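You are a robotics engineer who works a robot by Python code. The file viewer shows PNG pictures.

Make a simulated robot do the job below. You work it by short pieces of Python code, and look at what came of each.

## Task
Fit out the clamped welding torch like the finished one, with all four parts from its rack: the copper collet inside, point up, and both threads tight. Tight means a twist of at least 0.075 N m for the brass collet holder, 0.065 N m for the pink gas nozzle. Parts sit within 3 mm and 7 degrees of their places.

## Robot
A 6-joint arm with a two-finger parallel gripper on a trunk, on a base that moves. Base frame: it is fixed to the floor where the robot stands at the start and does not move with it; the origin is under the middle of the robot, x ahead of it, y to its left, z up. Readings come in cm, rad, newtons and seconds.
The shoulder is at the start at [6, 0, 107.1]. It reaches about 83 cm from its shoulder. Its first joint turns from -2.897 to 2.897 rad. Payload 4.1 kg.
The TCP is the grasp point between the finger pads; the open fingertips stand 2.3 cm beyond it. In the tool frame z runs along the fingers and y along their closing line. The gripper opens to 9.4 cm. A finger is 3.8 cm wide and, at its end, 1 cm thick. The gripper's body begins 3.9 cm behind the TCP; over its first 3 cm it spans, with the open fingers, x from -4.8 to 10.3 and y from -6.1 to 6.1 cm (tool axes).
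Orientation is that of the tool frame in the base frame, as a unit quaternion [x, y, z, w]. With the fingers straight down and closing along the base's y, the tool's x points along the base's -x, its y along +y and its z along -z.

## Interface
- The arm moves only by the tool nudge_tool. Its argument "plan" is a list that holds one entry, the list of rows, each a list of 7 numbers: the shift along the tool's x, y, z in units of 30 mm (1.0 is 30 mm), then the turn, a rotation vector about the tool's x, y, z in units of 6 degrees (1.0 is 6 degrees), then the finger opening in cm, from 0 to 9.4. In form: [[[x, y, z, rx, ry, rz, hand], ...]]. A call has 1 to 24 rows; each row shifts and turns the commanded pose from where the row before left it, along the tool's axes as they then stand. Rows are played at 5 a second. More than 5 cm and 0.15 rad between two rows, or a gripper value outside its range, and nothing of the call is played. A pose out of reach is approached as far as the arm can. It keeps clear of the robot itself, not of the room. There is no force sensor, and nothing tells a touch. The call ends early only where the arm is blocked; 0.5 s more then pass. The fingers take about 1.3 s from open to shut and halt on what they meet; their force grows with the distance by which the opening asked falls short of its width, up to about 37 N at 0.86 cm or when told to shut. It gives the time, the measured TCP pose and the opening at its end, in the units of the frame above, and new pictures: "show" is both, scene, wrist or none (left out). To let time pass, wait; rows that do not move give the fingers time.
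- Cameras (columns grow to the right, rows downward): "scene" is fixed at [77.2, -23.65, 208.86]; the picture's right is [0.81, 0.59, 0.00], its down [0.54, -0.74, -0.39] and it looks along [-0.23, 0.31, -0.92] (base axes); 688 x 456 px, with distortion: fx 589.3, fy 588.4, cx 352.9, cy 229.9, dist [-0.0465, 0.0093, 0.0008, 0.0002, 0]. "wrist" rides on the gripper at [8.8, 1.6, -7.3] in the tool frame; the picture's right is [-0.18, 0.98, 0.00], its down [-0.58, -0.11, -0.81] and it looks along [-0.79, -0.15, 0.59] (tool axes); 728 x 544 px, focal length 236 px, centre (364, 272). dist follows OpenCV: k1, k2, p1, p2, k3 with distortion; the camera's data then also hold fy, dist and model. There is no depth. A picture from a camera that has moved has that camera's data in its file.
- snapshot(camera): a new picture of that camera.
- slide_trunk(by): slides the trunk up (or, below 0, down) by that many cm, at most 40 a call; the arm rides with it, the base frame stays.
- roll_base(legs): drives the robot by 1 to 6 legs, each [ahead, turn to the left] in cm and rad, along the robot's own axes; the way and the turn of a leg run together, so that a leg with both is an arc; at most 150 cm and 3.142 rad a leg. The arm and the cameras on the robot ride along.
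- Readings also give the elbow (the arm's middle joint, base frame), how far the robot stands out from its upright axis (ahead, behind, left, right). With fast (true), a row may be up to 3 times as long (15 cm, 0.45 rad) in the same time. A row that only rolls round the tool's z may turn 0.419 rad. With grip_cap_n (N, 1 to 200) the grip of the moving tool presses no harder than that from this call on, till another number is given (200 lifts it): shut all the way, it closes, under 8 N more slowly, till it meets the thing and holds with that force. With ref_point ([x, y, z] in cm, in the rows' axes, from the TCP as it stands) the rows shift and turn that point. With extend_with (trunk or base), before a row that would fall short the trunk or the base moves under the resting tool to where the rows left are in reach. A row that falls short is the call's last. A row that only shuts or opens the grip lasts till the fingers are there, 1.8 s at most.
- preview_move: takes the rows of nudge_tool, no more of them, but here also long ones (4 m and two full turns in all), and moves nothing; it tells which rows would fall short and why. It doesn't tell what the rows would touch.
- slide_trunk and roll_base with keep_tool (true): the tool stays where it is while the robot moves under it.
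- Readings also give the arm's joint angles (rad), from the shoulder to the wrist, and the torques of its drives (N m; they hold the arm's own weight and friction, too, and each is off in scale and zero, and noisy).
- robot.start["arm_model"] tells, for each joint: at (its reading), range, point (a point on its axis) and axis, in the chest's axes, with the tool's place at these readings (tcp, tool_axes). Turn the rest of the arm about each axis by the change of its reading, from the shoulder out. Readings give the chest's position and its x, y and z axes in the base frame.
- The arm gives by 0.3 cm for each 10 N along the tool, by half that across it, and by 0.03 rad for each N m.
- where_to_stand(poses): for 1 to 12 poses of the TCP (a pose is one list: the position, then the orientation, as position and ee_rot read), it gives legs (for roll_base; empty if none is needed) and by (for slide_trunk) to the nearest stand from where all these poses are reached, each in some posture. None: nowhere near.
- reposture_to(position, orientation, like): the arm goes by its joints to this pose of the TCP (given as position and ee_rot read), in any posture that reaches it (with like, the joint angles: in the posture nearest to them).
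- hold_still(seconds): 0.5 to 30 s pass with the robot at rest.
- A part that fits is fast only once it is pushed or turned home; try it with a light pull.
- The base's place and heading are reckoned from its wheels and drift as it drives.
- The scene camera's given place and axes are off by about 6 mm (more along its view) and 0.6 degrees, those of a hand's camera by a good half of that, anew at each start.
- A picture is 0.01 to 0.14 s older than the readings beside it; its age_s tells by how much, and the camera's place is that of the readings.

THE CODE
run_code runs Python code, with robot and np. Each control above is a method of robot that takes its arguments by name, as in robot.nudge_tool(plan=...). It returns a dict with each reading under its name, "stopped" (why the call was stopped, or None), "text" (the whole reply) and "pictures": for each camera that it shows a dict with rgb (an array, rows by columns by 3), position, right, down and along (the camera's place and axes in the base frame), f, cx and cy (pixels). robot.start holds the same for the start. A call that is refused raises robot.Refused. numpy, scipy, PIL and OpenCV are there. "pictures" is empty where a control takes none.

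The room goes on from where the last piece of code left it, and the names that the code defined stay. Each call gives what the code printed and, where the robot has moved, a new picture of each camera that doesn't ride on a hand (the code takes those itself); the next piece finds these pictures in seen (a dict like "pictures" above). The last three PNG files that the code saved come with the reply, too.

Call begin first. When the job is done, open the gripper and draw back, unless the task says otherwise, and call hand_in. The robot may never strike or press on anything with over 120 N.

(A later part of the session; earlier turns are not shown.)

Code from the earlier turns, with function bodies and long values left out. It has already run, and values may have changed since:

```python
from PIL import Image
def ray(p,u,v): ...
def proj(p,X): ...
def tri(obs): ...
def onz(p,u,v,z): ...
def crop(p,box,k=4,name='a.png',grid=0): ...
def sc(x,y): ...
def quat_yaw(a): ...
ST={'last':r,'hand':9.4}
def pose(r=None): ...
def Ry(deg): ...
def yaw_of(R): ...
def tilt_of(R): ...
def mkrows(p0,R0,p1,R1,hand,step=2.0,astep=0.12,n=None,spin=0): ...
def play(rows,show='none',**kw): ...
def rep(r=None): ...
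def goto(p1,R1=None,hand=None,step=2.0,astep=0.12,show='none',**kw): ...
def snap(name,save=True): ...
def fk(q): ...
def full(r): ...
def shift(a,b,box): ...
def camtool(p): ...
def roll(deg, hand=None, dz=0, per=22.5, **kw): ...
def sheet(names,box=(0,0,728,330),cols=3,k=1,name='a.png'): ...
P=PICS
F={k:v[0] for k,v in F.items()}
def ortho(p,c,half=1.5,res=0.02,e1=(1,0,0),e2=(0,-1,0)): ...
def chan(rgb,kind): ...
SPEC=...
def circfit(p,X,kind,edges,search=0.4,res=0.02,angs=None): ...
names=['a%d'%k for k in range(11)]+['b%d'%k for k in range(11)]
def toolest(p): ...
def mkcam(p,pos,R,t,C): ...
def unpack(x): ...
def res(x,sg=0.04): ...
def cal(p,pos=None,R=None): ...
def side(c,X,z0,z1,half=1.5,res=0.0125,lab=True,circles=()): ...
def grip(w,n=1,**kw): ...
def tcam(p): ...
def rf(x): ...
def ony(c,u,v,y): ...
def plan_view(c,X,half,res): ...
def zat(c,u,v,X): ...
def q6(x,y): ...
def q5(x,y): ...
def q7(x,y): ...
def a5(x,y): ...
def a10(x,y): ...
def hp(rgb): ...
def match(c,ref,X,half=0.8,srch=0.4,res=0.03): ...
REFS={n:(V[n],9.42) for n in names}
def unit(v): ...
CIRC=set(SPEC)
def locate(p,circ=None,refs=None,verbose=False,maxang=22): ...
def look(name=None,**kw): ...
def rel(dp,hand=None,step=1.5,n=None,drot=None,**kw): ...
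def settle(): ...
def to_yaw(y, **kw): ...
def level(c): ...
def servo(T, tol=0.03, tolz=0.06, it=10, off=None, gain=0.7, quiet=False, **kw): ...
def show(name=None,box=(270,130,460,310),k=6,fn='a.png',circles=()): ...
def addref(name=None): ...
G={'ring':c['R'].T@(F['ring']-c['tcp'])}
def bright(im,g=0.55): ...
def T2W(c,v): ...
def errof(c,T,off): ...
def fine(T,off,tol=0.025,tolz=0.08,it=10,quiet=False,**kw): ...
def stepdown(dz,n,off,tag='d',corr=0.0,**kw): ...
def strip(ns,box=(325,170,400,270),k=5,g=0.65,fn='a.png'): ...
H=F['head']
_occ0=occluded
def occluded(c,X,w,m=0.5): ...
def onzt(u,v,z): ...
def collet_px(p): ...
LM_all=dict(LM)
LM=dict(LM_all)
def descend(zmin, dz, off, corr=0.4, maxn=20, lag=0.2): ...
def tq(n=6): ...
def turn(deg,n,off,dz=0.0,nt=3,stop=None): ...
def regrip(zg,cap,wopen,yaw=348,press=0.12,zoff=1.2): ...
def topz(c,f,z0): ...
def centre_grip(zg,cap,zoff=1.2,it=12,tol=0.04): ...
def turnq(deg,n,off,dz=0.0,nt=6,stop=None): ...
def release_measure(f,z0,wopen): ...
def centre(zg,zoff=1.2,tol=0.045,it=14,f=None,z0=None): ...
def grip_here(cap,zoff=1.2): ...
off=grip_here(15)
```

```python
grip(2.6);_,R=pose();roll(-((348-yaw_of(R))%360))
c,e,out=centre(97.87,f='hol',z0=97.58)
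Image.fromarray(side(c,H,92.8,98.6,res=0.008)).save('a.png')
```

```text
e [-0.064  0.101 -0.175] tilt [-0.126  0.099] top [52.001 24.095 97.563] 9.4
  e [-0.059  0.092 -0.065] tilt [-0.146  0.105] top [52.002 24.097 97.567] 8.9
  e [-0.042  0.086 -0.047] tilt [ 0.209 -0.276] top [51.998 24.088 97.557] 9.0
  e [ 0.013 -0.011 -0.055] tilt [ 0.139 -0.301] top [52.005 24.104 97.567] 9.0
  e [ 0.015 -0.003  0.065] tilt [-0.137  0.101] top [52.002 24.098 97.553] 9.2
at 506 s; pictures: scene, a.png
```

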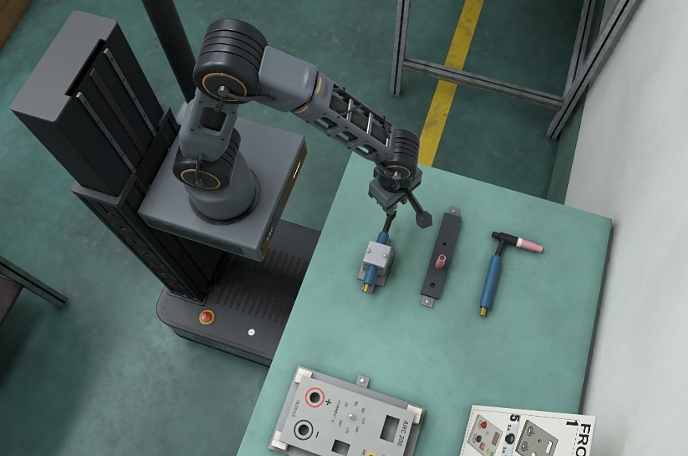

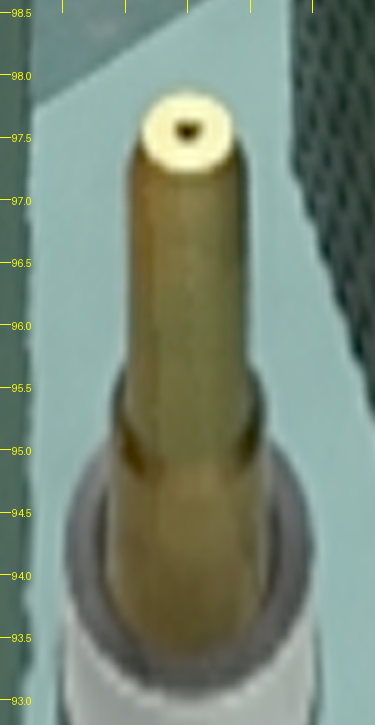

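```python
off=grip_here(15)
hit=turnq(20,15,off,dz=0.007,nt=3,stop=0.045)
if not hit:
    grip(2.6);_,R=pose();roll(-((348-yaw_of(R))%360))
    c,e,out=centre(97.8,f='hol',z0=97.52)
```

```text
gripped: off [ 0.027 -0.001  1.2  ] z 97.857 w 0.95 tq [ -0.333 -10.533  -0.113  -5.537   0.067   0.02    0.033] j7 -2.44
j7 -2.084 end 0.06 [0.02, 0.03, 0.03] mean-zero -0.003 w 0.95 [-0.57, -9.88, -0.28, -4.91, 0.09, -0.06]
j7 -1.740 end 0.08 [0.02, 0.02, 0.02] mean-zero -0.010 w 0.95 [-0.41, -10.64, -0.18, -5.58, 0.05, 0.09]
j7 -1.398 end -0.01 [0.02, 0.03, 0.04] mean-zero 0.000 w 0.95 [-0.35, -10.32, -0.08, -4.51, 0.03, 0.5]
j7 -1.044 end 0.09 [0.01, 0.06, 0.0] mean-zero -0.007 w 0.95 [-0.5, -10.53, -0.1, -5.37, 0.07, 0.02]
j7 -0.693 end 0.06 [0.04, 0.03, 0.07] mean-zero 0.017 w 0.95 [-1.56, -10.27, -0.11, -5.19, 0.5, 0.09]
j7 -0.347 end 0.00 [0.0, 0.03, 0.0] mean-zero -0.020 w 0.95 [-0.23, -10.28, -0.25, -5.62, 0.03, 0.02]
j7 0.005 end 0.04 [0.01, 0.05, 0.02] mean-zero -0.003 w 0.95 [-0.32, -10.63, -0.27, -5.59, 0.07, 0.01]
j7 0.358 end 0.03 [0.02, 0.11, 0.07] mean-zero 0.037 w 0.95 [-0.56, -10.33, -0.14, -5.76, 0.12, 0.05]
j7 0.698 end 0.07 [-0.01, 0.03, 0.02] mean-zero -0.017 w 0.95 [-0.52, -10.68, -0.36, -5.34, 0.15, -0.02]
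j7 1.051 end 0.12 [0.01, 0.05, 0.06] mean-zero 0.010 w 0.95 [-0.46, -10.42, -0.25, -5.38, 0.11, -0.05]
j7 1.396 end 0.14 [0.04, 0.09, 0.05] mean-zero 0.030 w 0.92 [-0.62, -10.62, -0.36, -5.53, 0.1, 0.04]
j7 1.747 end 0.12 [0.06, 0.04, -0.02] mean-zero -0.003 w 0.94 [-0.34, -10.77, -0.15, -5.23, 0.05, -0.03]
j7 2.096 end 0.12 [0.05, 0.1, 0.04] mean-zero 0.033 w 0.93 [-0.38, -10.39, -0.39, -4.5, 0.09, 0.51]
j7 2.449 end 0.12 [0.1, 0.06, 0.09] mean-zero 0.053 w 0.9 [-0.46, -10.49, -0.28, -5.7, 0.11, -0.1]
torque rise
at 545 s; pictures: scene
```

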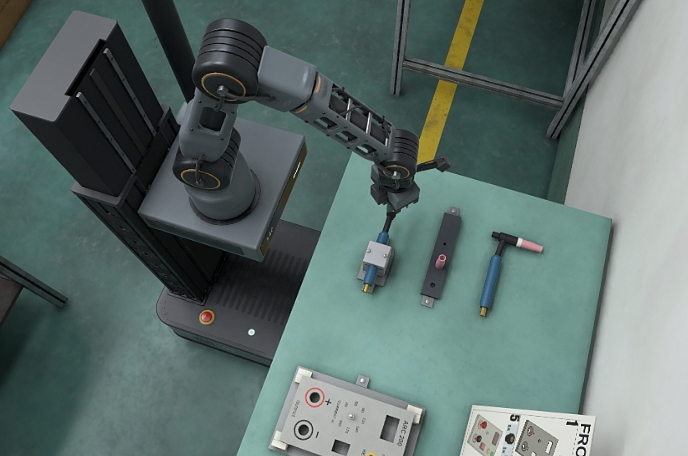

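```python
grip(2.6);_,R=pose();roll(-((348-yaw_of(R))%360))
c,e,out=centre(97.8,f='hol',z0=97.5)
# free-air reference for the torque read at the end of a small clockwise step
base=[roll(4,per=2)['joint torques'][6] for i in range(12)];print('free',base,np.mean(base));roll(-48)
c,e,out=centre(97.8,f='hol',z0=97.5)
off=grip_here(26)
L=[]
for i in range(14):
    r=roll(4,per=2,ref_point=[off[0],0,0]);L.append(r['joint torques'][6]);print(r['t'],r['joint angles'][6],r['joint torques'],r['width'])
```

```text
e [ 0.063 -0.01   0.056] tilt [-0.007  0.306] top [52.005 24.105 97.505] 8.9
  e [0.003 0.072 0.057] tilt [-0.033  0.304] top [52.004 24.101 97.505] 9.1
  e [ 0.015 -0.036  0.008] tilt [ 0.217 -0.037] top [52.003 24.1   97.495] 9.2
  e [ 0.013 -0.036  0.009] tilt [ 0.219 -0.035] top [52.003 24.101 97.495] 8.7
  e [-0.033  0.034  0.031] tilt [-0.064 -0.363] top [52.001 24.094 97.5  ] 9.0
  e [ 0.016 -0.05  -0.065] tilt [-0.377  0.016] top [52.003 24.1   97.494] 9.3
  e [ 0.031 -0.049 -0.063] tilt [0.059 0.294] top [52.002 24.097 97.504] 9.4
  e [-0.026  0.02  -0.061] tilt [ 0.294 -0.059] top [52.001 24.094 97.5  ] 8.9
  e [-0.002  0.    -0.06 ] tilt [-0.105 -0.072] top [52.005 24.103 97.501] 9.1
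free [0.07, 0.0, 0.05, 0.03, -0.01, 0.02, 0.08, 0.03, 0.05, 0.12, 0.08, 0.06] 0.04833333333333334
  e [0.056 0.006 0.02 ] tilt [-0.045 -0.104] top [51.996 24.084 97.489] 9.3
  e [ 0.048 -0.005 -0.088] tilt [-0.085 -0.116] top [51.998 24.089 97.491] 9.2
  e [ 0.066 -0.003  0.031] tilt [-0.045 -0.093] top [51.994 24.078 97.489] 9.3
  e [-0.067  0.014  0.045] tilt [ 0.019 -0.091] top [51.993 24.075 97.489] 9.4
  e [0.01  0.07  0.047] tilt [-0.034 -0.086] top [51.993 24.077 97.486] 9.0
  e [ 0.009  0.056 -0.054] tilt [-0.015 -0.129] top [51.997 24.085 97.494] 9.3
  e [-0.066 -0.009 -0.046] tilt [-0.002 -0.117] top [51.996 24.083 97.491] 9.1
  e [-0.074 -0.023 -0.042] tilt [-0.293  0.214] top [52.001 24.095 97.501] 9.1
  e [-0.036  0.016  0.047] tilt [0.142 0.127] top [52.002 24.097 97.501] 9.3
  e [-0.032  0.023  0.053] tilt [0.15  0.171] top [51.999 24.089 97.496] 8.8
  e [ 0.049  0.074 -0.037] tilt [-0.289 -0.125] top [51.997 24.085 97.498] 9.2
  e [-0.024 -0.004  0.071] tilt [0.119 0.095] top [52.004 24.102 97.501] 9.1
gripped: off [-0.013  0.006  1.2  ] z 97.709 w 0.92 tq [ -0.52  -11.76   -0.22   -6.423   0.067  -0.123   0.037] j7 -2.431
583.8 -2.368 [-0.61, -12.31, -0.09, -7.04, 0.18, -0.25, 0.12] 0.92
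584.5 -2.295 [-1.57, -12.91, -0.49, -7.21, 0.47, -0.15, 0.13] 0.92
585.1 -2.229 [-0.52, -12.78, -0.09, -7.36, 0.25, -0.09, 0.15] 0.92
585.7 -2.162 [-0.46, -12.38, -0.17, -7.87, 0.24, -0.17, 0.15] 0.92
586.3 -2.087 [-1.32, -12.26, 0.07, -6.38, 0.41, -0.34, 0.1] 0.92
587.0 -2.019 [-0.56, -12.05, -0.09, -6.59, 0.13, -0.15, 0.1] 0.92
587.7 -1.946 [-0.55, -11.75, -0.02, -6.39, 0.1, -0.03, 0.1] 0.92
588.3 -1.883 [-0.63, -11.81, -0.39, -7.58, 0.19, -0.53, 0.1] 0.93
588.9 -1.808 [-1.39, -11.6, 0.02, -6.4, 0.33, -0.07, 0.12] 0.93
589.5 -1.738 [-1.42, -12.12, -0.15, -5.91, 0.45, -0.07, 0.15] 0.93
590.1 -1.672 [-0.19, -12.75, -0.04, -6.98, 0.19, -0.11, 0.14] 0.93
590.7 -1.602 [-0.3, -12.98, 0.25, -7.09, 0.18, -0.13, 0.09] 0.94
591.3 -1.532 [-0.48, -12.65, -0.22, -7.58, 0.12, -0.06, 0.08] 0.93
591.9 -1.449 [-0.91, -13.13, -0.31, -7.19, 0.07, -0.2, 0.08] 0.93
at 592 s; pictures: scene
```

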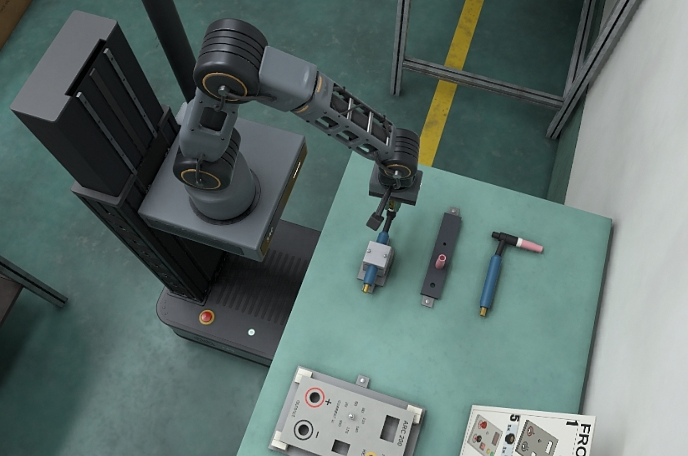

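```python
def twist(n,deg,per,off,label=''):
    L=[];W=[];D=[];J=[]
    for i in range(n):
        if ST['last']['joint angles'][6]+np.deg2rad(deg)>2.96: print('j7 limit');break
        t0=ST['last']['t'];r=roll(deg,per=per,ref_point=[off[0],0,0]);L.append(r['joint torques'][6]);W.append(r['width']);D.append(r['t']-t0)
    print(label,'deg',deg,'per',per,L,'mean %.3f +- %.3f'%(np.mean(L),np.std(L)/np.sqrt(len(L))),'w',min(W),max(W),'dt %.2f'%np.mean(D),'j7',ST['last']['joint angles'][6],ST['last']['joint torques'][:6])
    return L
rel([0,0,-0.08])
twist(12,1,0.5,off,'26N')
grip(0,grip_cap_n=8);settle();twist(12,4,2,off,'8N')
grip(0,grip_cap_n=200);settle();twist(12,4,2,off,'full');twist(12,1,0.5,off,'full')
print('rest',[tq(1)[6] for i in range(6)])
```

```text
26N deg 1 per 0.5 [0.09, 0.1, 0.1, 0.09, 0.11, 0.07, 0.11, 0.13, 0.09, 0.15, 0.11, 0.16] mean 0.109 +- 0.007 w 0.9 0.9 dt 0.66 j7 -1.25 [-0.62, -9.87, -0.28, -5.04, 0.06, -0.08]
8N deg 4 per 2 [0.08, 0.1, 0.06, 0.05, 0.08, 0.1, 0.15, 0.09, 0.08, 0.11, 0.07, 0.05] mean 0.085 +- 0.008 w 0.94 0.96 dt 0.68 j7 -0.405 [-0.53, -10.95, -0.17, -4.38, 0.16, 0.47]
full deg 4 per 2 [0.12, 0.14, 0.14, 0.16, 0.22, 0.18, 0.19, 0.14, 0.14, 0.11, 0.11, 0.16] mean 0.151 +- 0.009 w 0.92 0.93 dt 0.67 j7 0.429 [-0.69, -9.7, -0.11, -5.13, 0.24, -0.03]
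full deg 1 per 0.5 [0.13, 0.17, 0.16, 0.19, 0.17, 0.2, 0.22, 0.19, 0.19, 0.17, 0.16, 0.17] mean 0.177 +- 0.006 w 0.87 0.93 dt 0.57 j7 0.635 [-1.83, -11.08, -0.1, -5.34, 0.5, -0.08]
rest [np.float64(0.21), np.float64(0.14), np.float64(0.11), np.float64(0.13), np.float64(0.13), np.float64(0.12)]
at 628 s; pictures: scene
```

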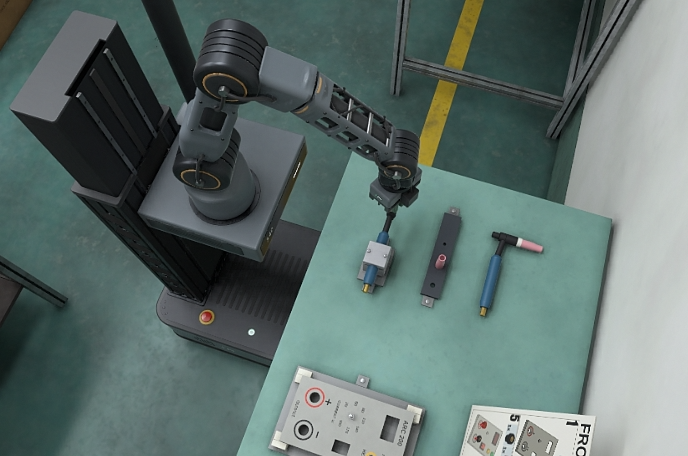

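```python
grip(2.6);print('rest open',tq(8)[6]);_,R=pose();roll(-((348-yaw_of(R))%360))
c,e,out=centre(97.9,f='hol',z0=97.5,it=3,tol=0.1)
ims=[side(c,H,92.5,98.6,res=0.008)]
grip(5);rel([0,0,3.2],step=0.8);to_yaw(228);settle();c=look();ims.append(side(c,H,92.5,98.6,res=0.008));print(topz(c,'hol',97.5))
Image.fromarray(np.hstack(ims)).save('a.png')
```

```text
rest open 0.018750000000000003
  e [-0.025 -0.045  0.176] tilt [-0.098 -0.132] top [52.005 24.105 97.498] 9.4
  e [0.061 0.014 0.077] tilt [-0.1  -0.13] top [52.005 24.103 97.501] 9.2
(array([52.005, 24.094, 97.549]), np.float64(6.561513900756836))
at 641 s; pictures: scene, a.png
```

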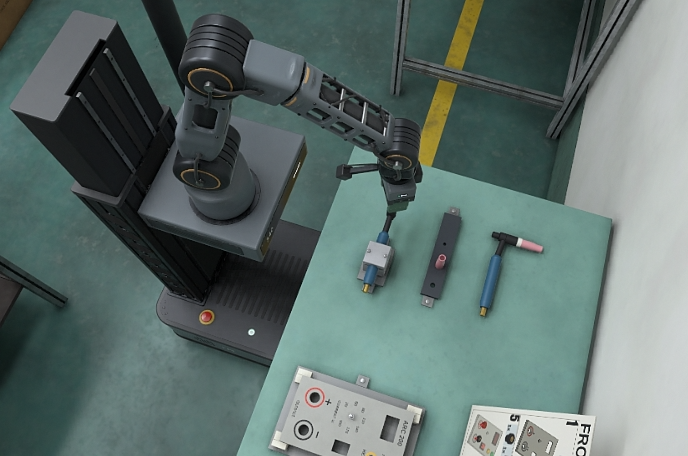

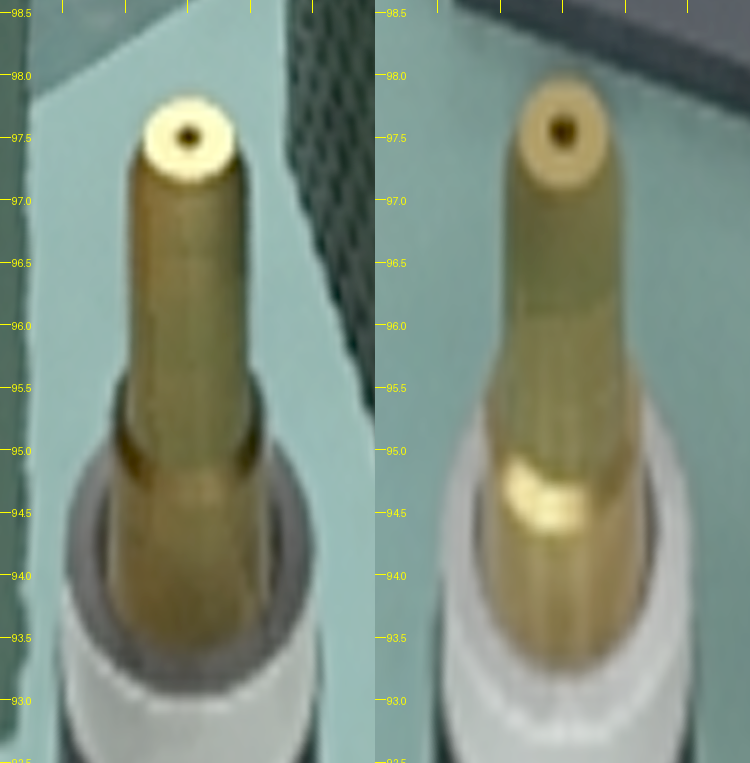

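```python
rel([0,0,2]);grip(4.0);to_yaw(288)
goto([*F['noz'][:2],103],288);goto([*F['noz'][:2],94.6],288,step=1);rep()
c,e=servo([*F['noz'][:2],94.2],tol=0.1,tolz=0.2,it=3)
locate(P[ST['pn']],verbose=True,maxang=35)
bright(show(box=(100,0,620,320),k=3,circles=[(F['noz'],0.52,'cyan')]+[(LM[k],0.1,'red') for k in LM if not _occ0(c,LM[k],4,0)],fn=None),0.7).save('a.png')
```

```text
t 647.6 pos [66.39 22.06 94.26] yaw 288.0 tilt [-0.202 -0.278] w 4.01 j7 -1.559 tq [-0.76, -16.33, -0.1, -5.95, 0.02, 0.03, 0.06] chest z 107.02
  err [ 0.121 -0.148 -0.056] sd [0.008 0.013 0.015] n 7 tilt [-0.183 -0.217] yaw 287.8
  err [ 0.003  0.009 -0.044] sd [0.009 0.014 0.017] n 7 tilt [0.136 0.01 ] yaw 287.9
    cfr:a2 [ 0.159 -0.093] 0.42
    bscrew:a2 [-0.393  0.493] 0.35
    tab:a2 [ 0.123 -1.312] 0.34
    sA:a2 [-0.131 -0.062] 0.31
    r2:a2 [-0.09   0.055] 0.32
    tA2:a2 [-0.473 -0.019] 0.31
    noz [0.031 0.019] 0.12
at 649 s; pictures: scene, a.png
```

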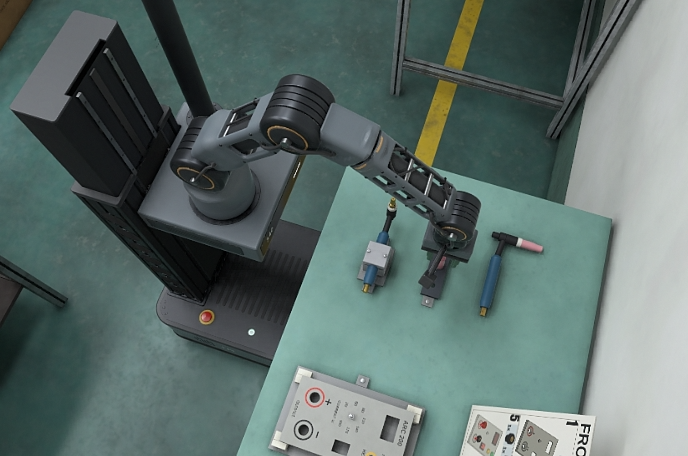

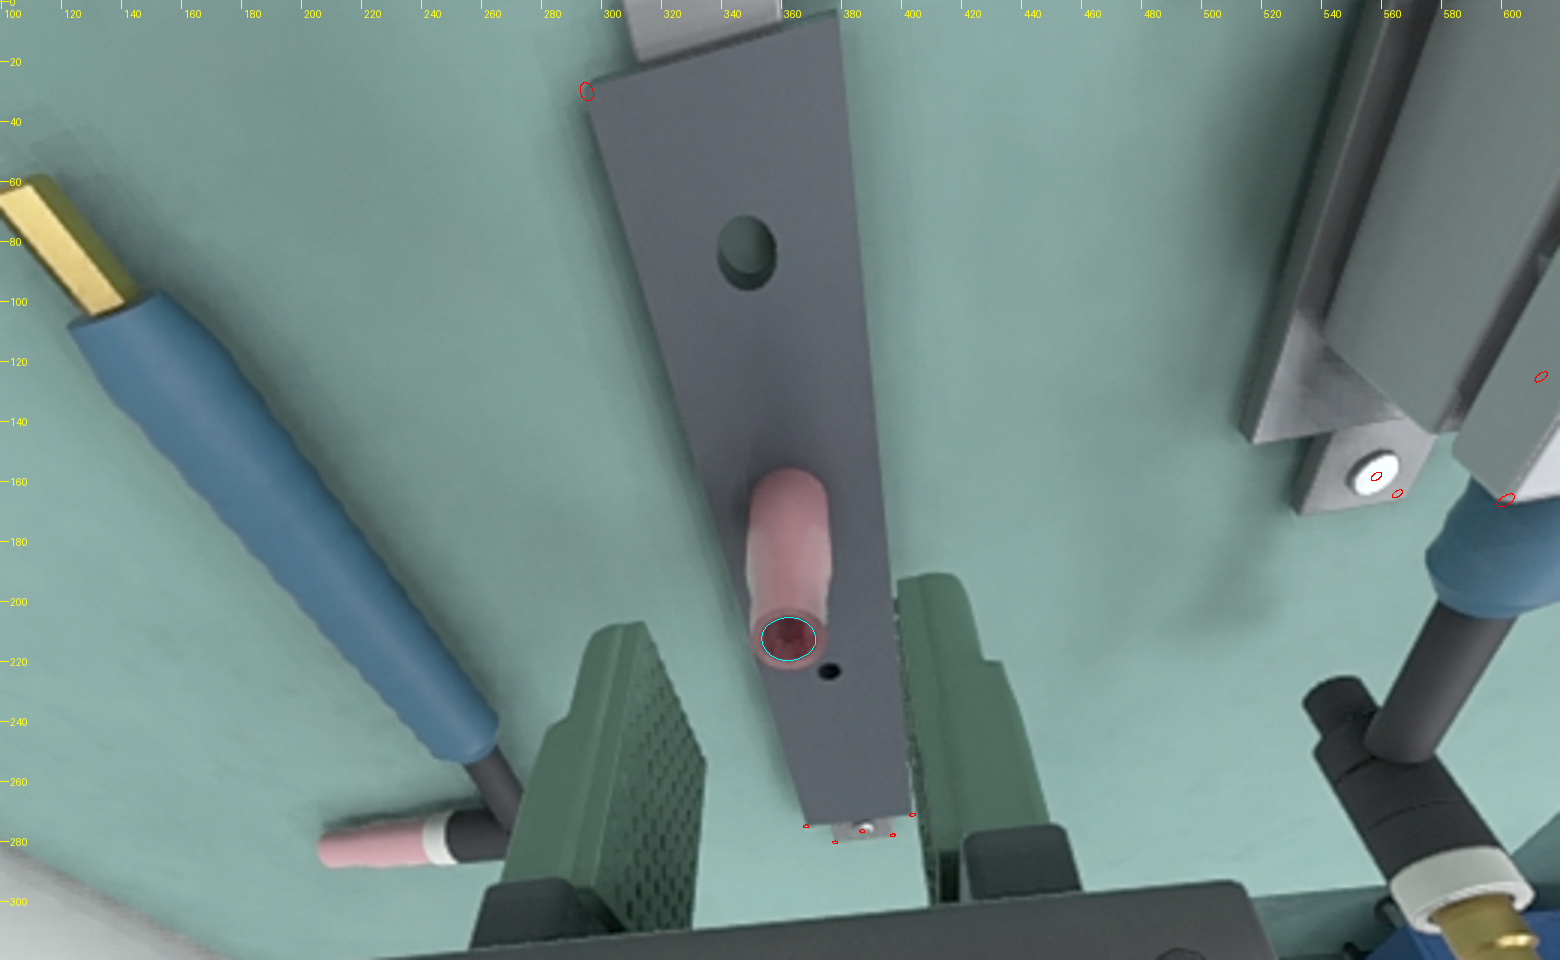

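```python
SPEC['hole']=('red',[(0.52,1)])
Xc,uv,s=circfit(c,[*F['hol'][:2],85.97],*SPEC['hole']);print(Xc,s,F['hol']);F['hole']=Xc;CIRC.add('hole')
LM={k:LM_all[k] for k in ['bscrew','cfr','sA','r2','tA2']};LM['tabc']=onz(c,532,171,85.32);LM['platec']=onz(c,517.5,147,85.3);addref()
rel([0,0,-2.5],step=0.6);settle();c=look();print(F['noz']-c['tcp'],c['n'],c['sd']);locate(P[ST['pn']],verbose=True)
rel([0,0,-2.1],step=0.6)
T=np.array([*F['noz'][:2],89.3])
for i in range(10):
    settle();c=look();e=errof(c,T,[0,0,1.6]);lv=level(c);print(e,tilt_of(c['R']),c['n'],c['sd'])
    if np.hypot(*e[:2])<0.04 and abs(e[2])<0.12 and np.linalg.norm(lv)<0.0045: break
    rel(e*0.55,drot=lv*0.5 if np.linalg.norm(lv)>0.004 else None)
locate(P[ST['pn']],verbose=True)
bright(show(box=(310,170,420,310),k=7,circles=[(F['noz'],0.52,'cyan'),([*F['noz'][:2],85.97],0.9,'cyan')],fn=None),0.6).save('a.png')
```

```text
[67.93  17.202 85.97 ] 4.141784191131592 [67.942 17.195 89.582]
[ 0.029 -0.114 -1.083] 8 [0.005 0.007 0.01 ]
    bscrew:s207 [0.345 0.149] 0.28
    cfr:s207 [-0.074 -0.083] 0.33
    sA:s207 [-0.076 -0.009] 0.27
    r2:s207 [-0.047 -0.   ] 0.27
    tabc:s207 [-0.216  0.005] 0.28
    platec:s207 [-0.435 -0.421] 0.28
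    hole [ 0.043 -0.031] 0.12
    noz [0.002 0.075] 0.12
[-0.024 -0.075 -0.383] [0.174 0.014] 4 [0.008 0.013 0.031]
[-0.02  -0.084 -0.055] [ 0.167 -0.004] 4 [0.007 0.013 0.03 ]
[-0.084 -0.004 -0.061] [0.151 0.036] 4 [0.007 0.012 0.028]
[-0.007  0.05  -0.044] [0.126 0.05 ] 4 [0.007 0.012 0.028]
[-0.104  0.055 -0.165] [ 0.102 -0.003] 3 [0.079 0.048 0.065]
[ 0.054 -0.042  0.069] [ 0.148 -0.011] 4 [0.008 0.013 0.03 ]
[ 0.129  0.016 -0.034] [0.149 0.056] 4 [0.008 0.012 0.029]
[ 0.053 -0.05   0.073] [0.159 0.007] 4 [0.007 0.012 0.028]
[-0.117  0.09   0.011] [0.141 0.001] 3 [0.068 0.044 0.058]
[ 0.129  0.004 -0.017] [ 0.181 -0.042] 4 [0.007 0.013 0.03 ]
    bscrew:s207 [1.    0.864] 0.37
    tabc:s207 [-0.209 -0.133] 0.37
    platec:s207 [-0.62 -1.14] 0.37
    hole [0.008 0.008] 0.12
at 662 s; pictures: scene, a.png
```

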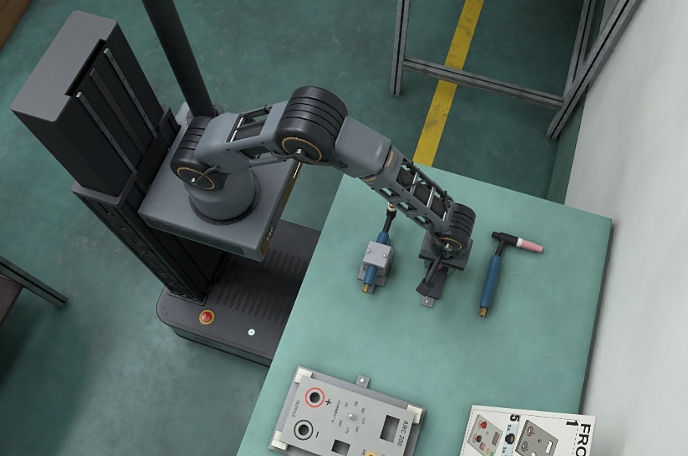

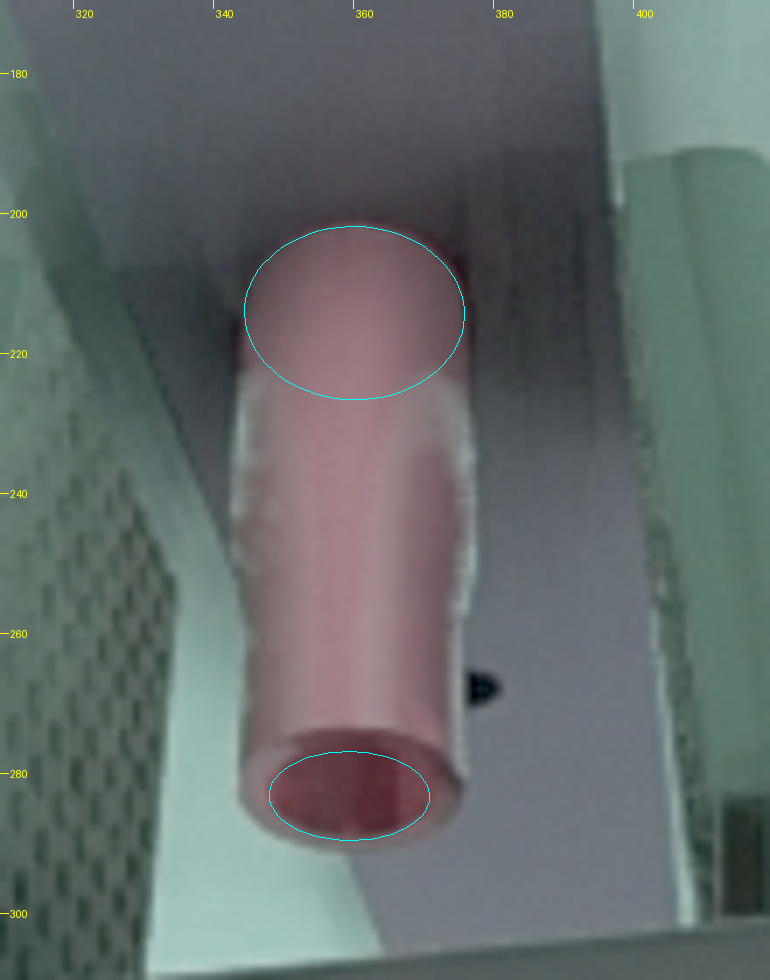

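```python
rel(e*0.35)
for i in range(10):
    settle();c=look();e=errof(c,T,[0,0,1.6]);print(e,tilt_of(c['R']),c['n'],c['sd'])
    if c['sd'][0]>0.03: rel([0.01,0,0.01]);continue
    if np.hypot(*e[:2])<0.06 and abs(e[2])<0.15: break
    rel(e*0.3)
grip(2.4);grip(0,grip_cap_n=15);settle();rep();c=look('noz_g',circ=['hole']);G['noz']=c['R'].T@(F['noz']-c['tcp']);print(G['noz'],c['sd'],tilt_of(c['R']))
CIRC.discard('noz')
rel([0,0,1.5],step=0.3);rel([0,0,3.5],step=1);settle();rep();c=look('noz_up')
strip(['noz_g','noz_up'],box=(315,160,415,310),k=7,g=0.6)
```

```text
[-0.03  -0.071  0.098] [ 0.194 -0.009] 4 [0.007 0.013 0.031]
[-0.034 -0.067  0.093] [ 0.188 -0.008] 4 [0.007 0.013 0.031]
[-0.034 -0.076  0.003] [0.17  0.036] 4 [0.007 0.012 0.029]
[-0.016  0.062  0.005] [ 0.187 -0.043] 4 [0.007 0.013 0.031]
[-0.093 -0.009  0.028] [0.127 0.038] 4 [0.007 0.012 0.027]
[-0.094 -0.008  0.028] [0.129 0.039] 4 [0.007 0.012 0.027]
[-0.092 -0.01   0.036] [0.136 0.036] 4 [0.008 0.012 0.029]
[ 0.041 -0.038 -0.058] [0.118 0.021] 4 [0.008 0.013 0.031]
t 671.8 pos [66.62 21.78 89.47] yaw 288.0 tilt [0.16  0.025] w 1.72 j7 -1.564 tq [-0.53, -16.26, -0.4, -5.7, 0.06, 0.0, 0.06] chest z 107.02
[ 0.065 -0.029 -1.349] [0.008 0.013 0.03 ] [0.119 0.014]
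t 674.8 pos [66.44 21.9  94.47] yaw 288.0 tilt [0.16  0.025] w 1.72 j7 -1.562 tq [-0.45, -15.74, -0.1, -5.95, 0.05, -0.01, 0.05] chest z 107.02
at 675 s; pictures: scene, a.png
```

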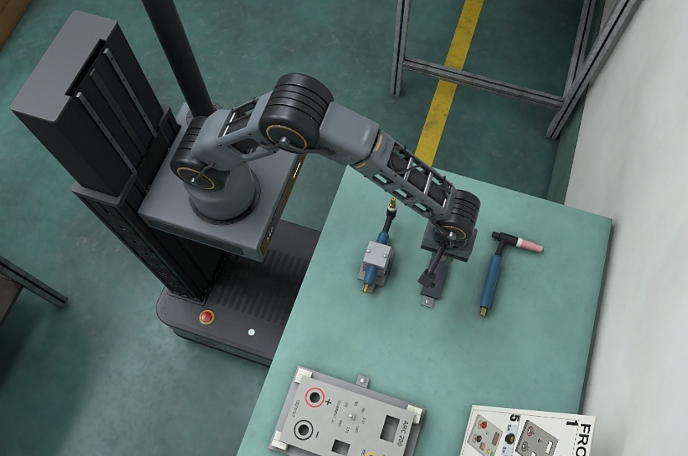

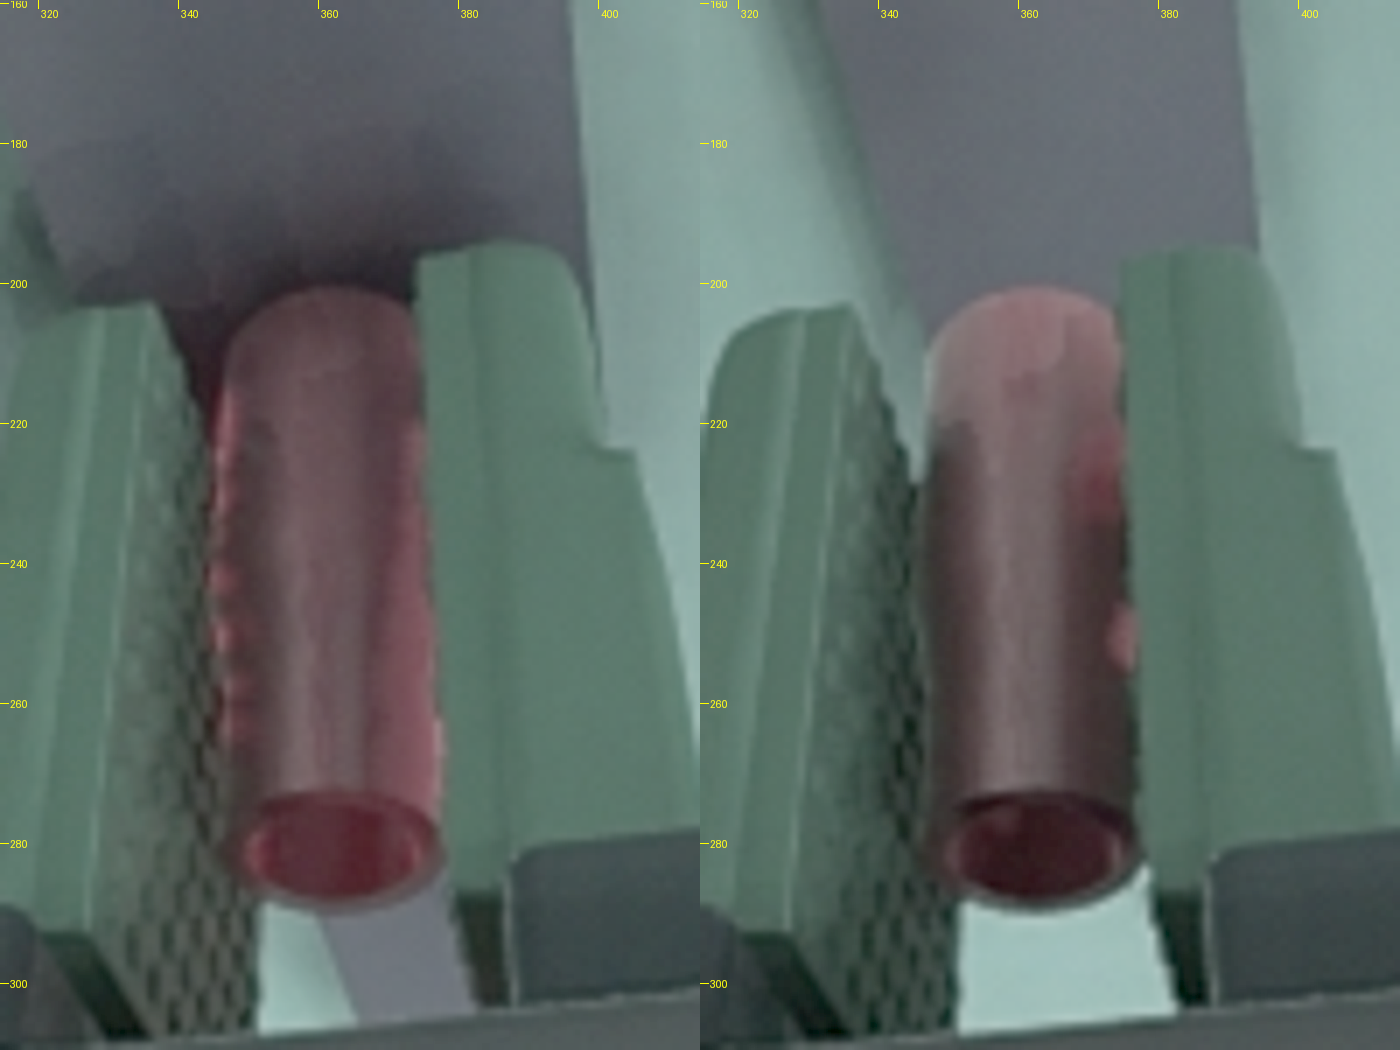

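```python
LM=dict(LM_all);CIRC.discard('hole')
for k in list(REFS):
    if k not in names: del REFS[k]
offn=[0.06,0,3.37]
goto([66.5,21.9,104.5],288);to_yaw(228);goto([*H[:2],104.5],228);goto([*H[:2],102.0],228,step=1);rep()
def trim(T,off,tol=0.04,tolz=0.12,it=12,gain=0.45):
    for i in range(it+1):
        settle();c=look();e=errof(c,T,off);lv=level(c);print('  e',e,'tilt',tilt_of(c['R']),'n',c['n'])
        if (np.hypot(*e[:2])<tol and abs(e[2])<tolz and np.linalg.norm(lv)<0.0045) or i==it: break
        lv=lv*0.5 if np.linalg.norm(lv)>0.004 else np.zeros(3)
        rel(e*(0.9 if np.linalg.norm(e)>0.3 else gain)-np.cross(lv,[0,0,-off[2]]),drot=lv)
    return c,e
c,e=trim([*H[:2],101.3],offn,tol=0.07)
n0=ST['pn']
ns=descend(99.2,0.4,offn,corr=0.35,lag=0.25)
strip([n0]+ns[-3:],box=(325,150,400,300))
```

```text
t 680.7 pos [ 52.22  24.2  101.97] yaw 227.8 tilt [-0.058 -0.151] w 1.72 j7 -0.333 tq [-0.34, -10.41, -0.25, -5.82, 0.07, -0.03, 0.02] chest z 107.02
  e [-0.154 -0.003 -0.643] tilt [-0.022 -0.143] n 12
  e [-0.1    0.007 -0.127] tilt [-0.061 -0.132] n 12
  e [ 0.015  0.066 -0.094] tilt [-0.061 -0.129] n 12
s230 z 100.962 exy [-0.071  0.003] tilt [-0.043 -0.138] w 1.72 [-0.41, -10.26, -0.28, -5.87, 0.04, 0.05, 0.02]
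s231 z 100.601 exy [0.03  0.052] tilt [-0.025 -0.116] w 1.72 [-0.55, -10.26, -0.08, -5.88, 0.05, 0.01, 0.01]
s232 z 100.237 exy [-0.068  0.029] tilt [-0.027 -0.095] w 1.72 [-0.46, -10.76, -0.19, -5.88, 0.03, 0.05, 0.04]
s233 z 99.814 exy [-0.075 -0.004] tilt [-0.03  -0.106] w 1.72 [-0.67, -10.44, -0.04, -5.88, 0.07, 0.07, 0.07]
s234 z 99.405 exy [-0.067 -0.012] tilt [-0.012 -0.12 ] w 1.72 [-0.44, -10.75, -0.23, -5.64, 0.02, 0.03, 0.0]
s235 z 99.003 exy [-0.032 -0.07 ] tilt [-0.041 -0.143] w 1.72 [-0.34, -10.68, 0.14, -6.0, 0.06, 0.06, 0.04]
at 690 s; pictures: scene, a.png
```

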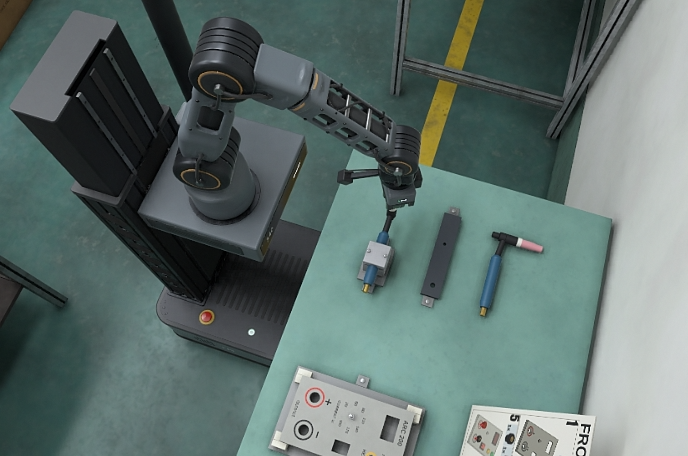

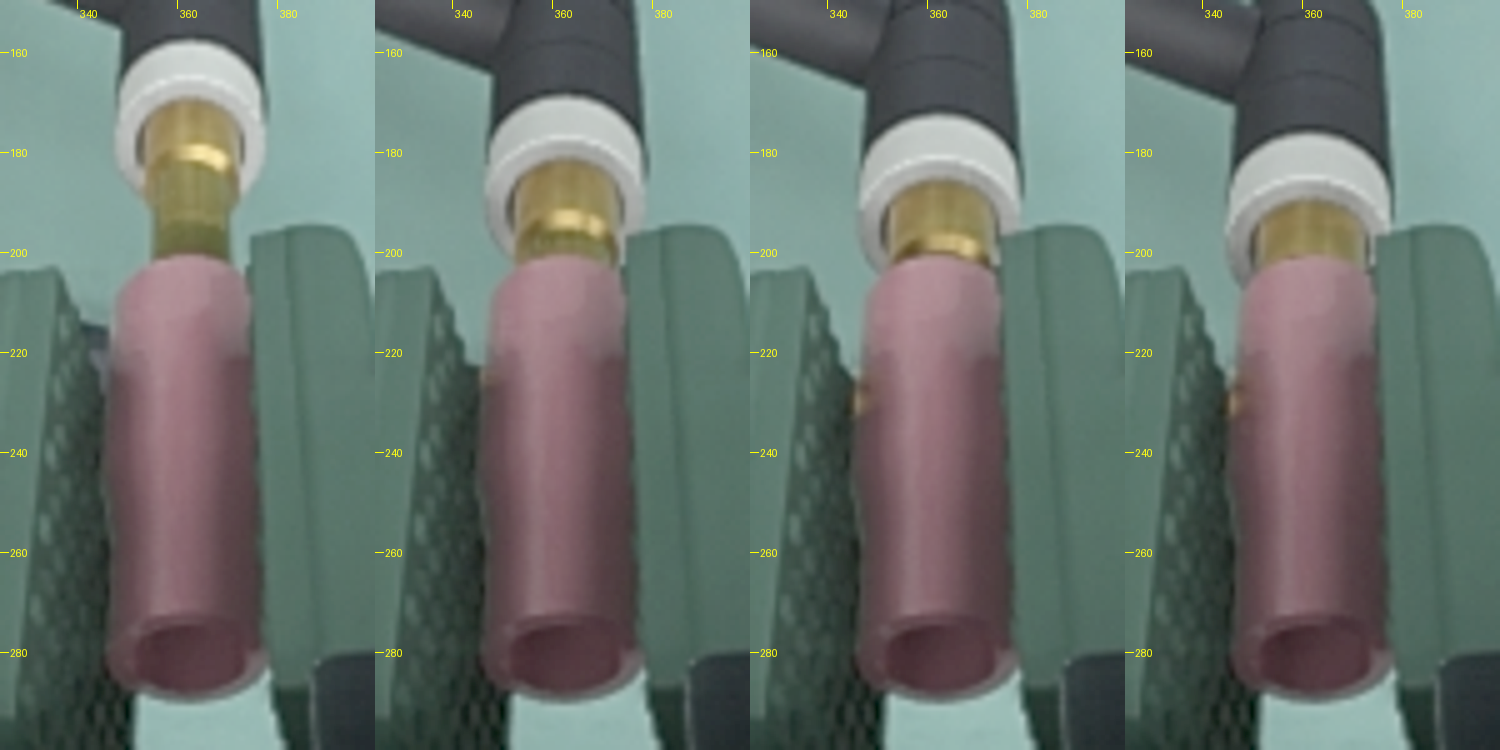

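```python
c,e=trim([*H[:2],98.8],offn,tol=0.04,it=8)
ns=descend(97.7,0.09,offn,corr=0.3,lag=0.17,maxn=18)
strip(ns[-4:],box=(325,150,400,300))
```

```text
e [-0.036 -0.073 -0.212] tilt [-0.027 -0.14 ] n 13
  e [ 0.05  -0.006 -0.091] tilt [ 0.006 -0.084] n 13
  e [ 0.048 -0.006 -0.089] tilt [ 0.011 -0.086] n 13
  e [-0.01   0.066  0.022] tilt [ 0.008 -0.087] n 13
  e [-0.015  0.063  0.017] tilt [ 0.006 -0.086] n 13
  e [0.124 0.033 0.032] tilt [ 0.001 -0.101] n 13
  e [-0.01   0.052  0.04 ] tilt [ 0.008 -0.099] n 13
  e [-0.014  0.049  0.043] tilt [ 0.015 -0.111] n 13
  e [-0.012  0.05   0.042] tilt [ 0.011 -0.105] n 13
s245 z 98.758 exy [-0.012  0.051] tilt [ 0.009 -0.097] w 1.72 [-0.43, -10.58, -0.02, -5.57, 0.09, 0.02, 0.07]
s246 z 98.641 exy [ 0.044 -0.031] tilt [ 0.003 -0.098] w 1.72 [-0.32, -10.65, -0.39, -5.72, 0.08, 0.07, 0.05]
s247 z 98.475 exy [ 0.041 -0.036] tilt [ 0.014 -0.109] w 1.72 [-0.33, -10.56, -0.2, -5.65, 0.07, 0.04, 0.04]
s248 z 98.476 exy [ 0.042 -0.036] tilt [ 0.017 -0.104] w 1.72 [-0.66, -10.62, -0.06, -5.79, 0.1, 0.07, 0.03]
s249 z 98.367 exy [-0.006 -0.026] tilt [-0.055 -0.196] w 1.72 [-1.0, -10.79, -0.02, -6.39, 0.25, -0.41, 0.02]
s250 z 98.230 exy [0.014 0.009] tilt [-0.001 -0.087] w 1.73 [-0.86, -10.93, -0.29, -6.37, 0.25, -0.22, 0.04]
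s251 z 98.213 exy [0.012 0.009] tilt [ 0.11  -0.122] w 1.73 [-1.51, -9.78, -0.42, -5.36, 0.47, -0.13, 0.01]
s252 z 98.224 exy [0.017 0.013] tilt [-0.003 -0.093] w 1.73 [-1.08, -9.98, -0.08, -6.11, 0.28, -0.65, 0.05]
contact: lag 0.19
at 705 s; pictures: scene, a.png
```

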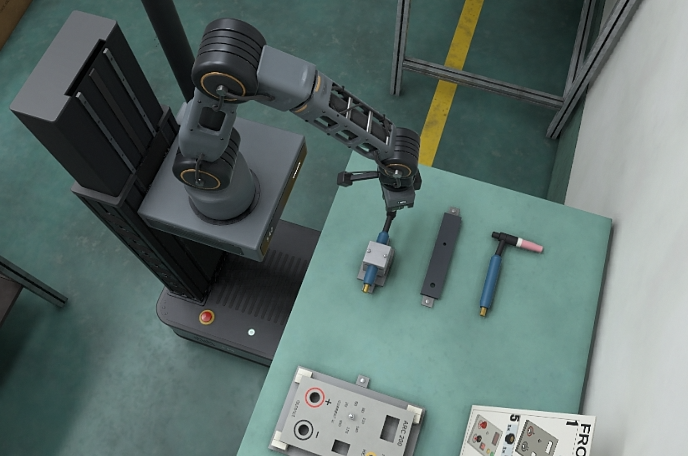

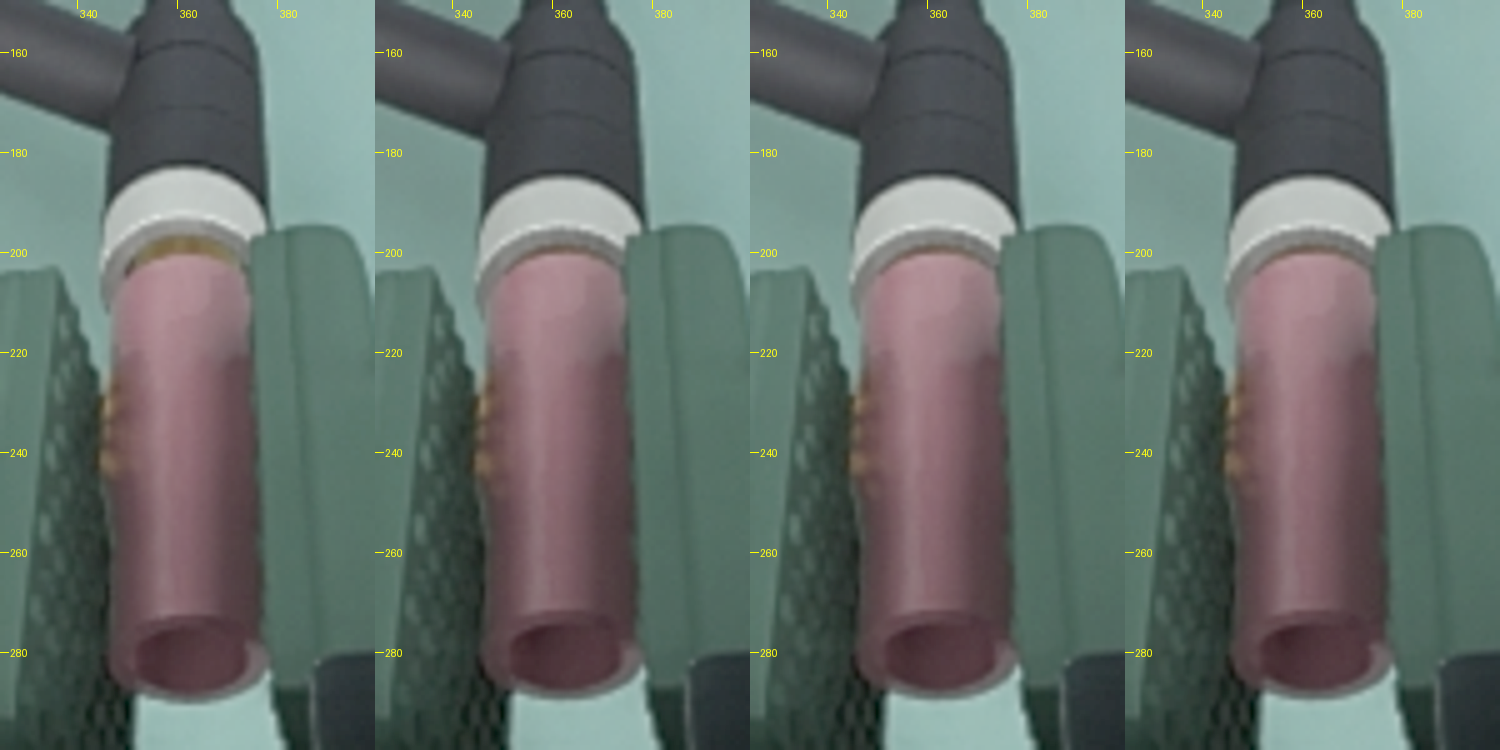

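```python
rel([0,0,-0.06])
ns=turn(30,6,[0.07,0,3.37],dz=0.01,nt=1)
strip(ns[-4:],box=(325,150,400,300))
```

```text
s253 yaw 197.7 j7 0.192 z 98.193 sd 0.020 exy [ 0.015 -0.009] w 1.73 tq [-0.62 -9.27 -0.28 -5.52  0.22 -0.68  0.04]
s254 yaw 167.8 j7 0.716 z 98.213 sd 0.029 exy [ 0.029 -0.029] w 1.73 tq [-0.22 -9.57 -0.03 -4.98  0.09 -0.11  0.03]
s255 yaw 137.7 j7 1.243 z 98.167 sd 0.019 exy [-0.003 -0.026] w 1.73 tq [-0.58 -9.61 -0.4  -4.8   0.16 -0.04  0.03]
s256 yaw 107.7 j7 1.763 z 98.184 sd 0.063 exy [-0.075 -0.03 ] w 1.73 tq [ 0.68 -9.46 -0.05 -4.26 -0.27  0.33  0.01]
s257 yaw 77.7 j7 2.290 z 98.164 sd 0.032 exy [-0.031 -0.02 ] w 1.73 tq [-0.7  -9.52 -0.3  -5.16  0.12 -0.09  0.07]
s258 yaw 47.7 j7 2.813 z 98.135 sd 0.028 exy [0.015 0.006] w 1.73 tq [-0.33 -9.25 -0.28 -4.84  0.05 -0.06  0.03]
at 714 s; pictures: scene, a.png
```

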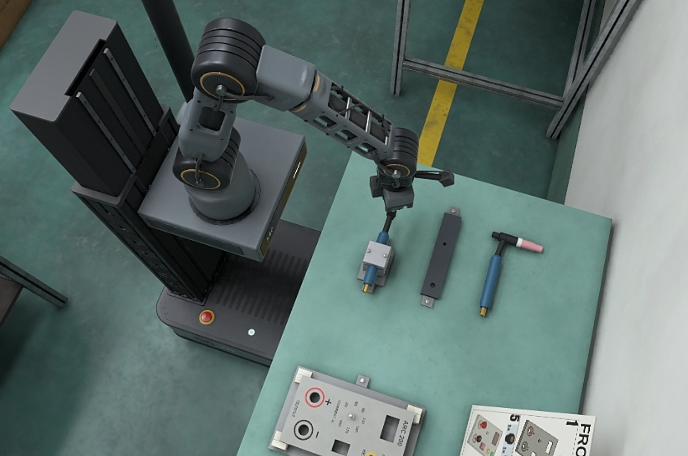

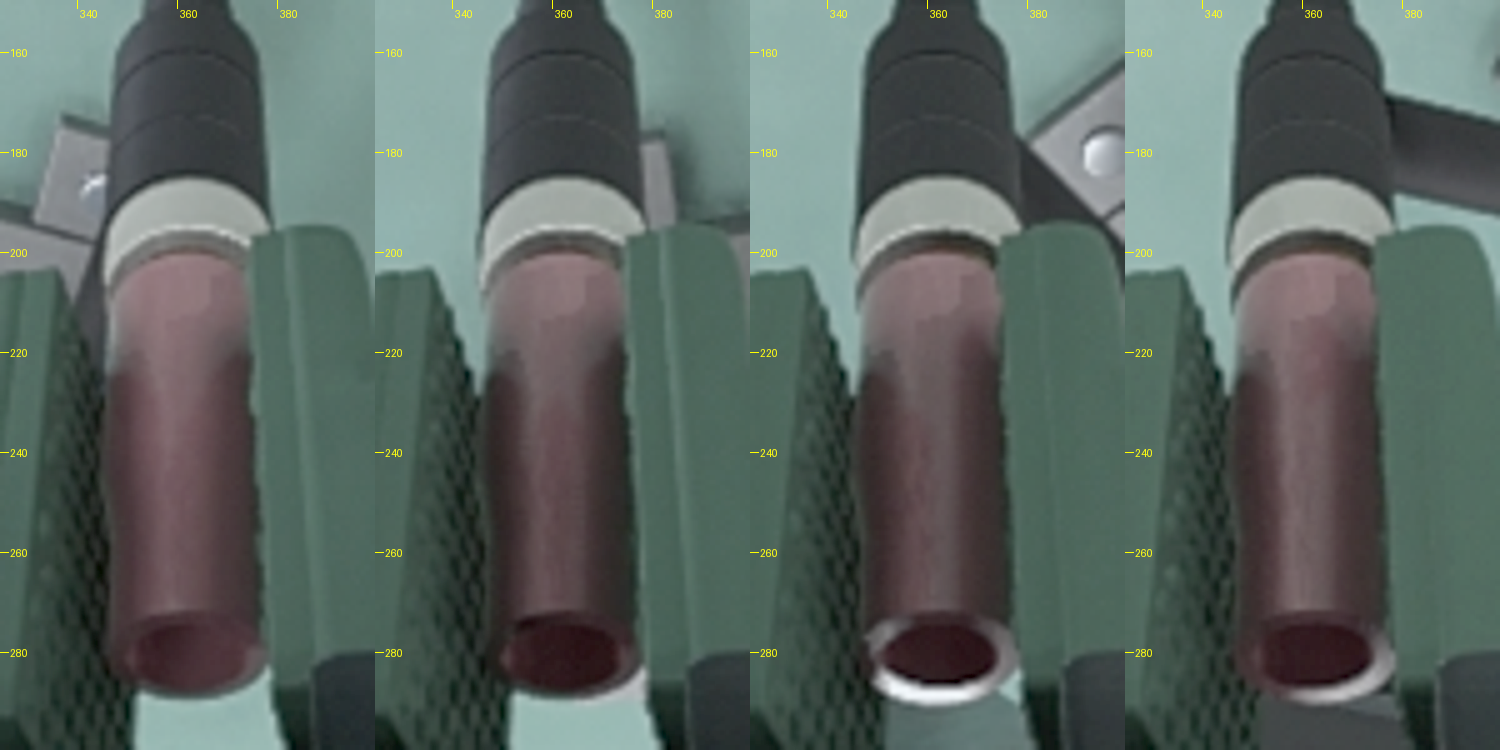

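```python
def back_centre(zg,z0,press=0.0,wopen=3.4):
    if press: rel([0,0,press])
    grip(wopen);_,R=pose();roll(-((348-yaw_of(R))%360));tops=[]
    for i in range(13):
        settle();c=look();e=errof(c,[*H[:2],zg],[0,0,1.6]);lv=level(c);X,s=topz(c,'noz',z0);tops.append((X[2],s))
        if (np.hypot(*e[:2])<0.05 and abs(e[2])<0.12 and np.linalg.norm(lv)<0.0045) or i==12: break
        rel(e*0.4,drot=lv*0.45 if np.linalg.norm(lv)>0.004 else None)
    tops=np.array(tops);print('centred',e,'tilt',tilt_of(c['R']),'top %.3f'%np.median(tops[:,0]),tops[:,0],'score %.1f'%tops[:,1].mean());return np.median(tops[:,0])
def stroke(off,pitch,n=15,deg=20):
    L=[];W=[]
    for i in range(n):
        r=roll(deg,dz=pitch*deg/360,per=10,ref_point=[off[0],0,0]);L.append(r['joint torques'][6]);W.append(r['width'])
        if len(L)>=3 and np.mean(L[-3:])>0.115: print('torque rise at step',i);break
    print('tq',L,'\nw',W,r['joint torques']);return len(L)
tops=[back_centre(98.1,99.48,press=0.1)]
off=grip_here(15,1.6);rel([0,0,-0.04]);stroke(off,0.15)
tops.append(back_centre(98.0,tops[-1]-0.12))
bright(show(box=(310,150,420,310),k=6,fn=None),0.7).save('a.png')
```

```text
centred [ 0.005 -0.041 -0.03 ] tilt [-0.052  0.187] top 99.406 [99.406 99.406] score 5.1
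gripped: off [-0.055 -0.002  1.6  ] z 98.112 w 1.72 tq [ -0.523 -11.607  -0.113  -6.473   0.077  -0.09    0.037] j7 -2.436
tq [0.06, 0.05, 0.03, 0.05, 0.05, 0.08, 0.0, 0.05, 0.07, 0.07, 0.08, 0.05, 0.1, 0.08, 0.08] 
w [1.72, 1.72, 1.72, 1.72, 1.72, 1.72, 1.72, 1.72, 1.72, 1.72, 1.72, 1.72, 1.72, 1.72, 1.72] [-0.1, -14.06, -0.4, -7.45, 0.07, 0.57, 0.08]
centred [-0.037  0.016  0.104] tilt [0.011 0.101] top 99.285 [99.284 99.283 99.285 99.3   99.294 99.29  99.282] score 5.3
at 746 s; pictures: scene, a.png
```

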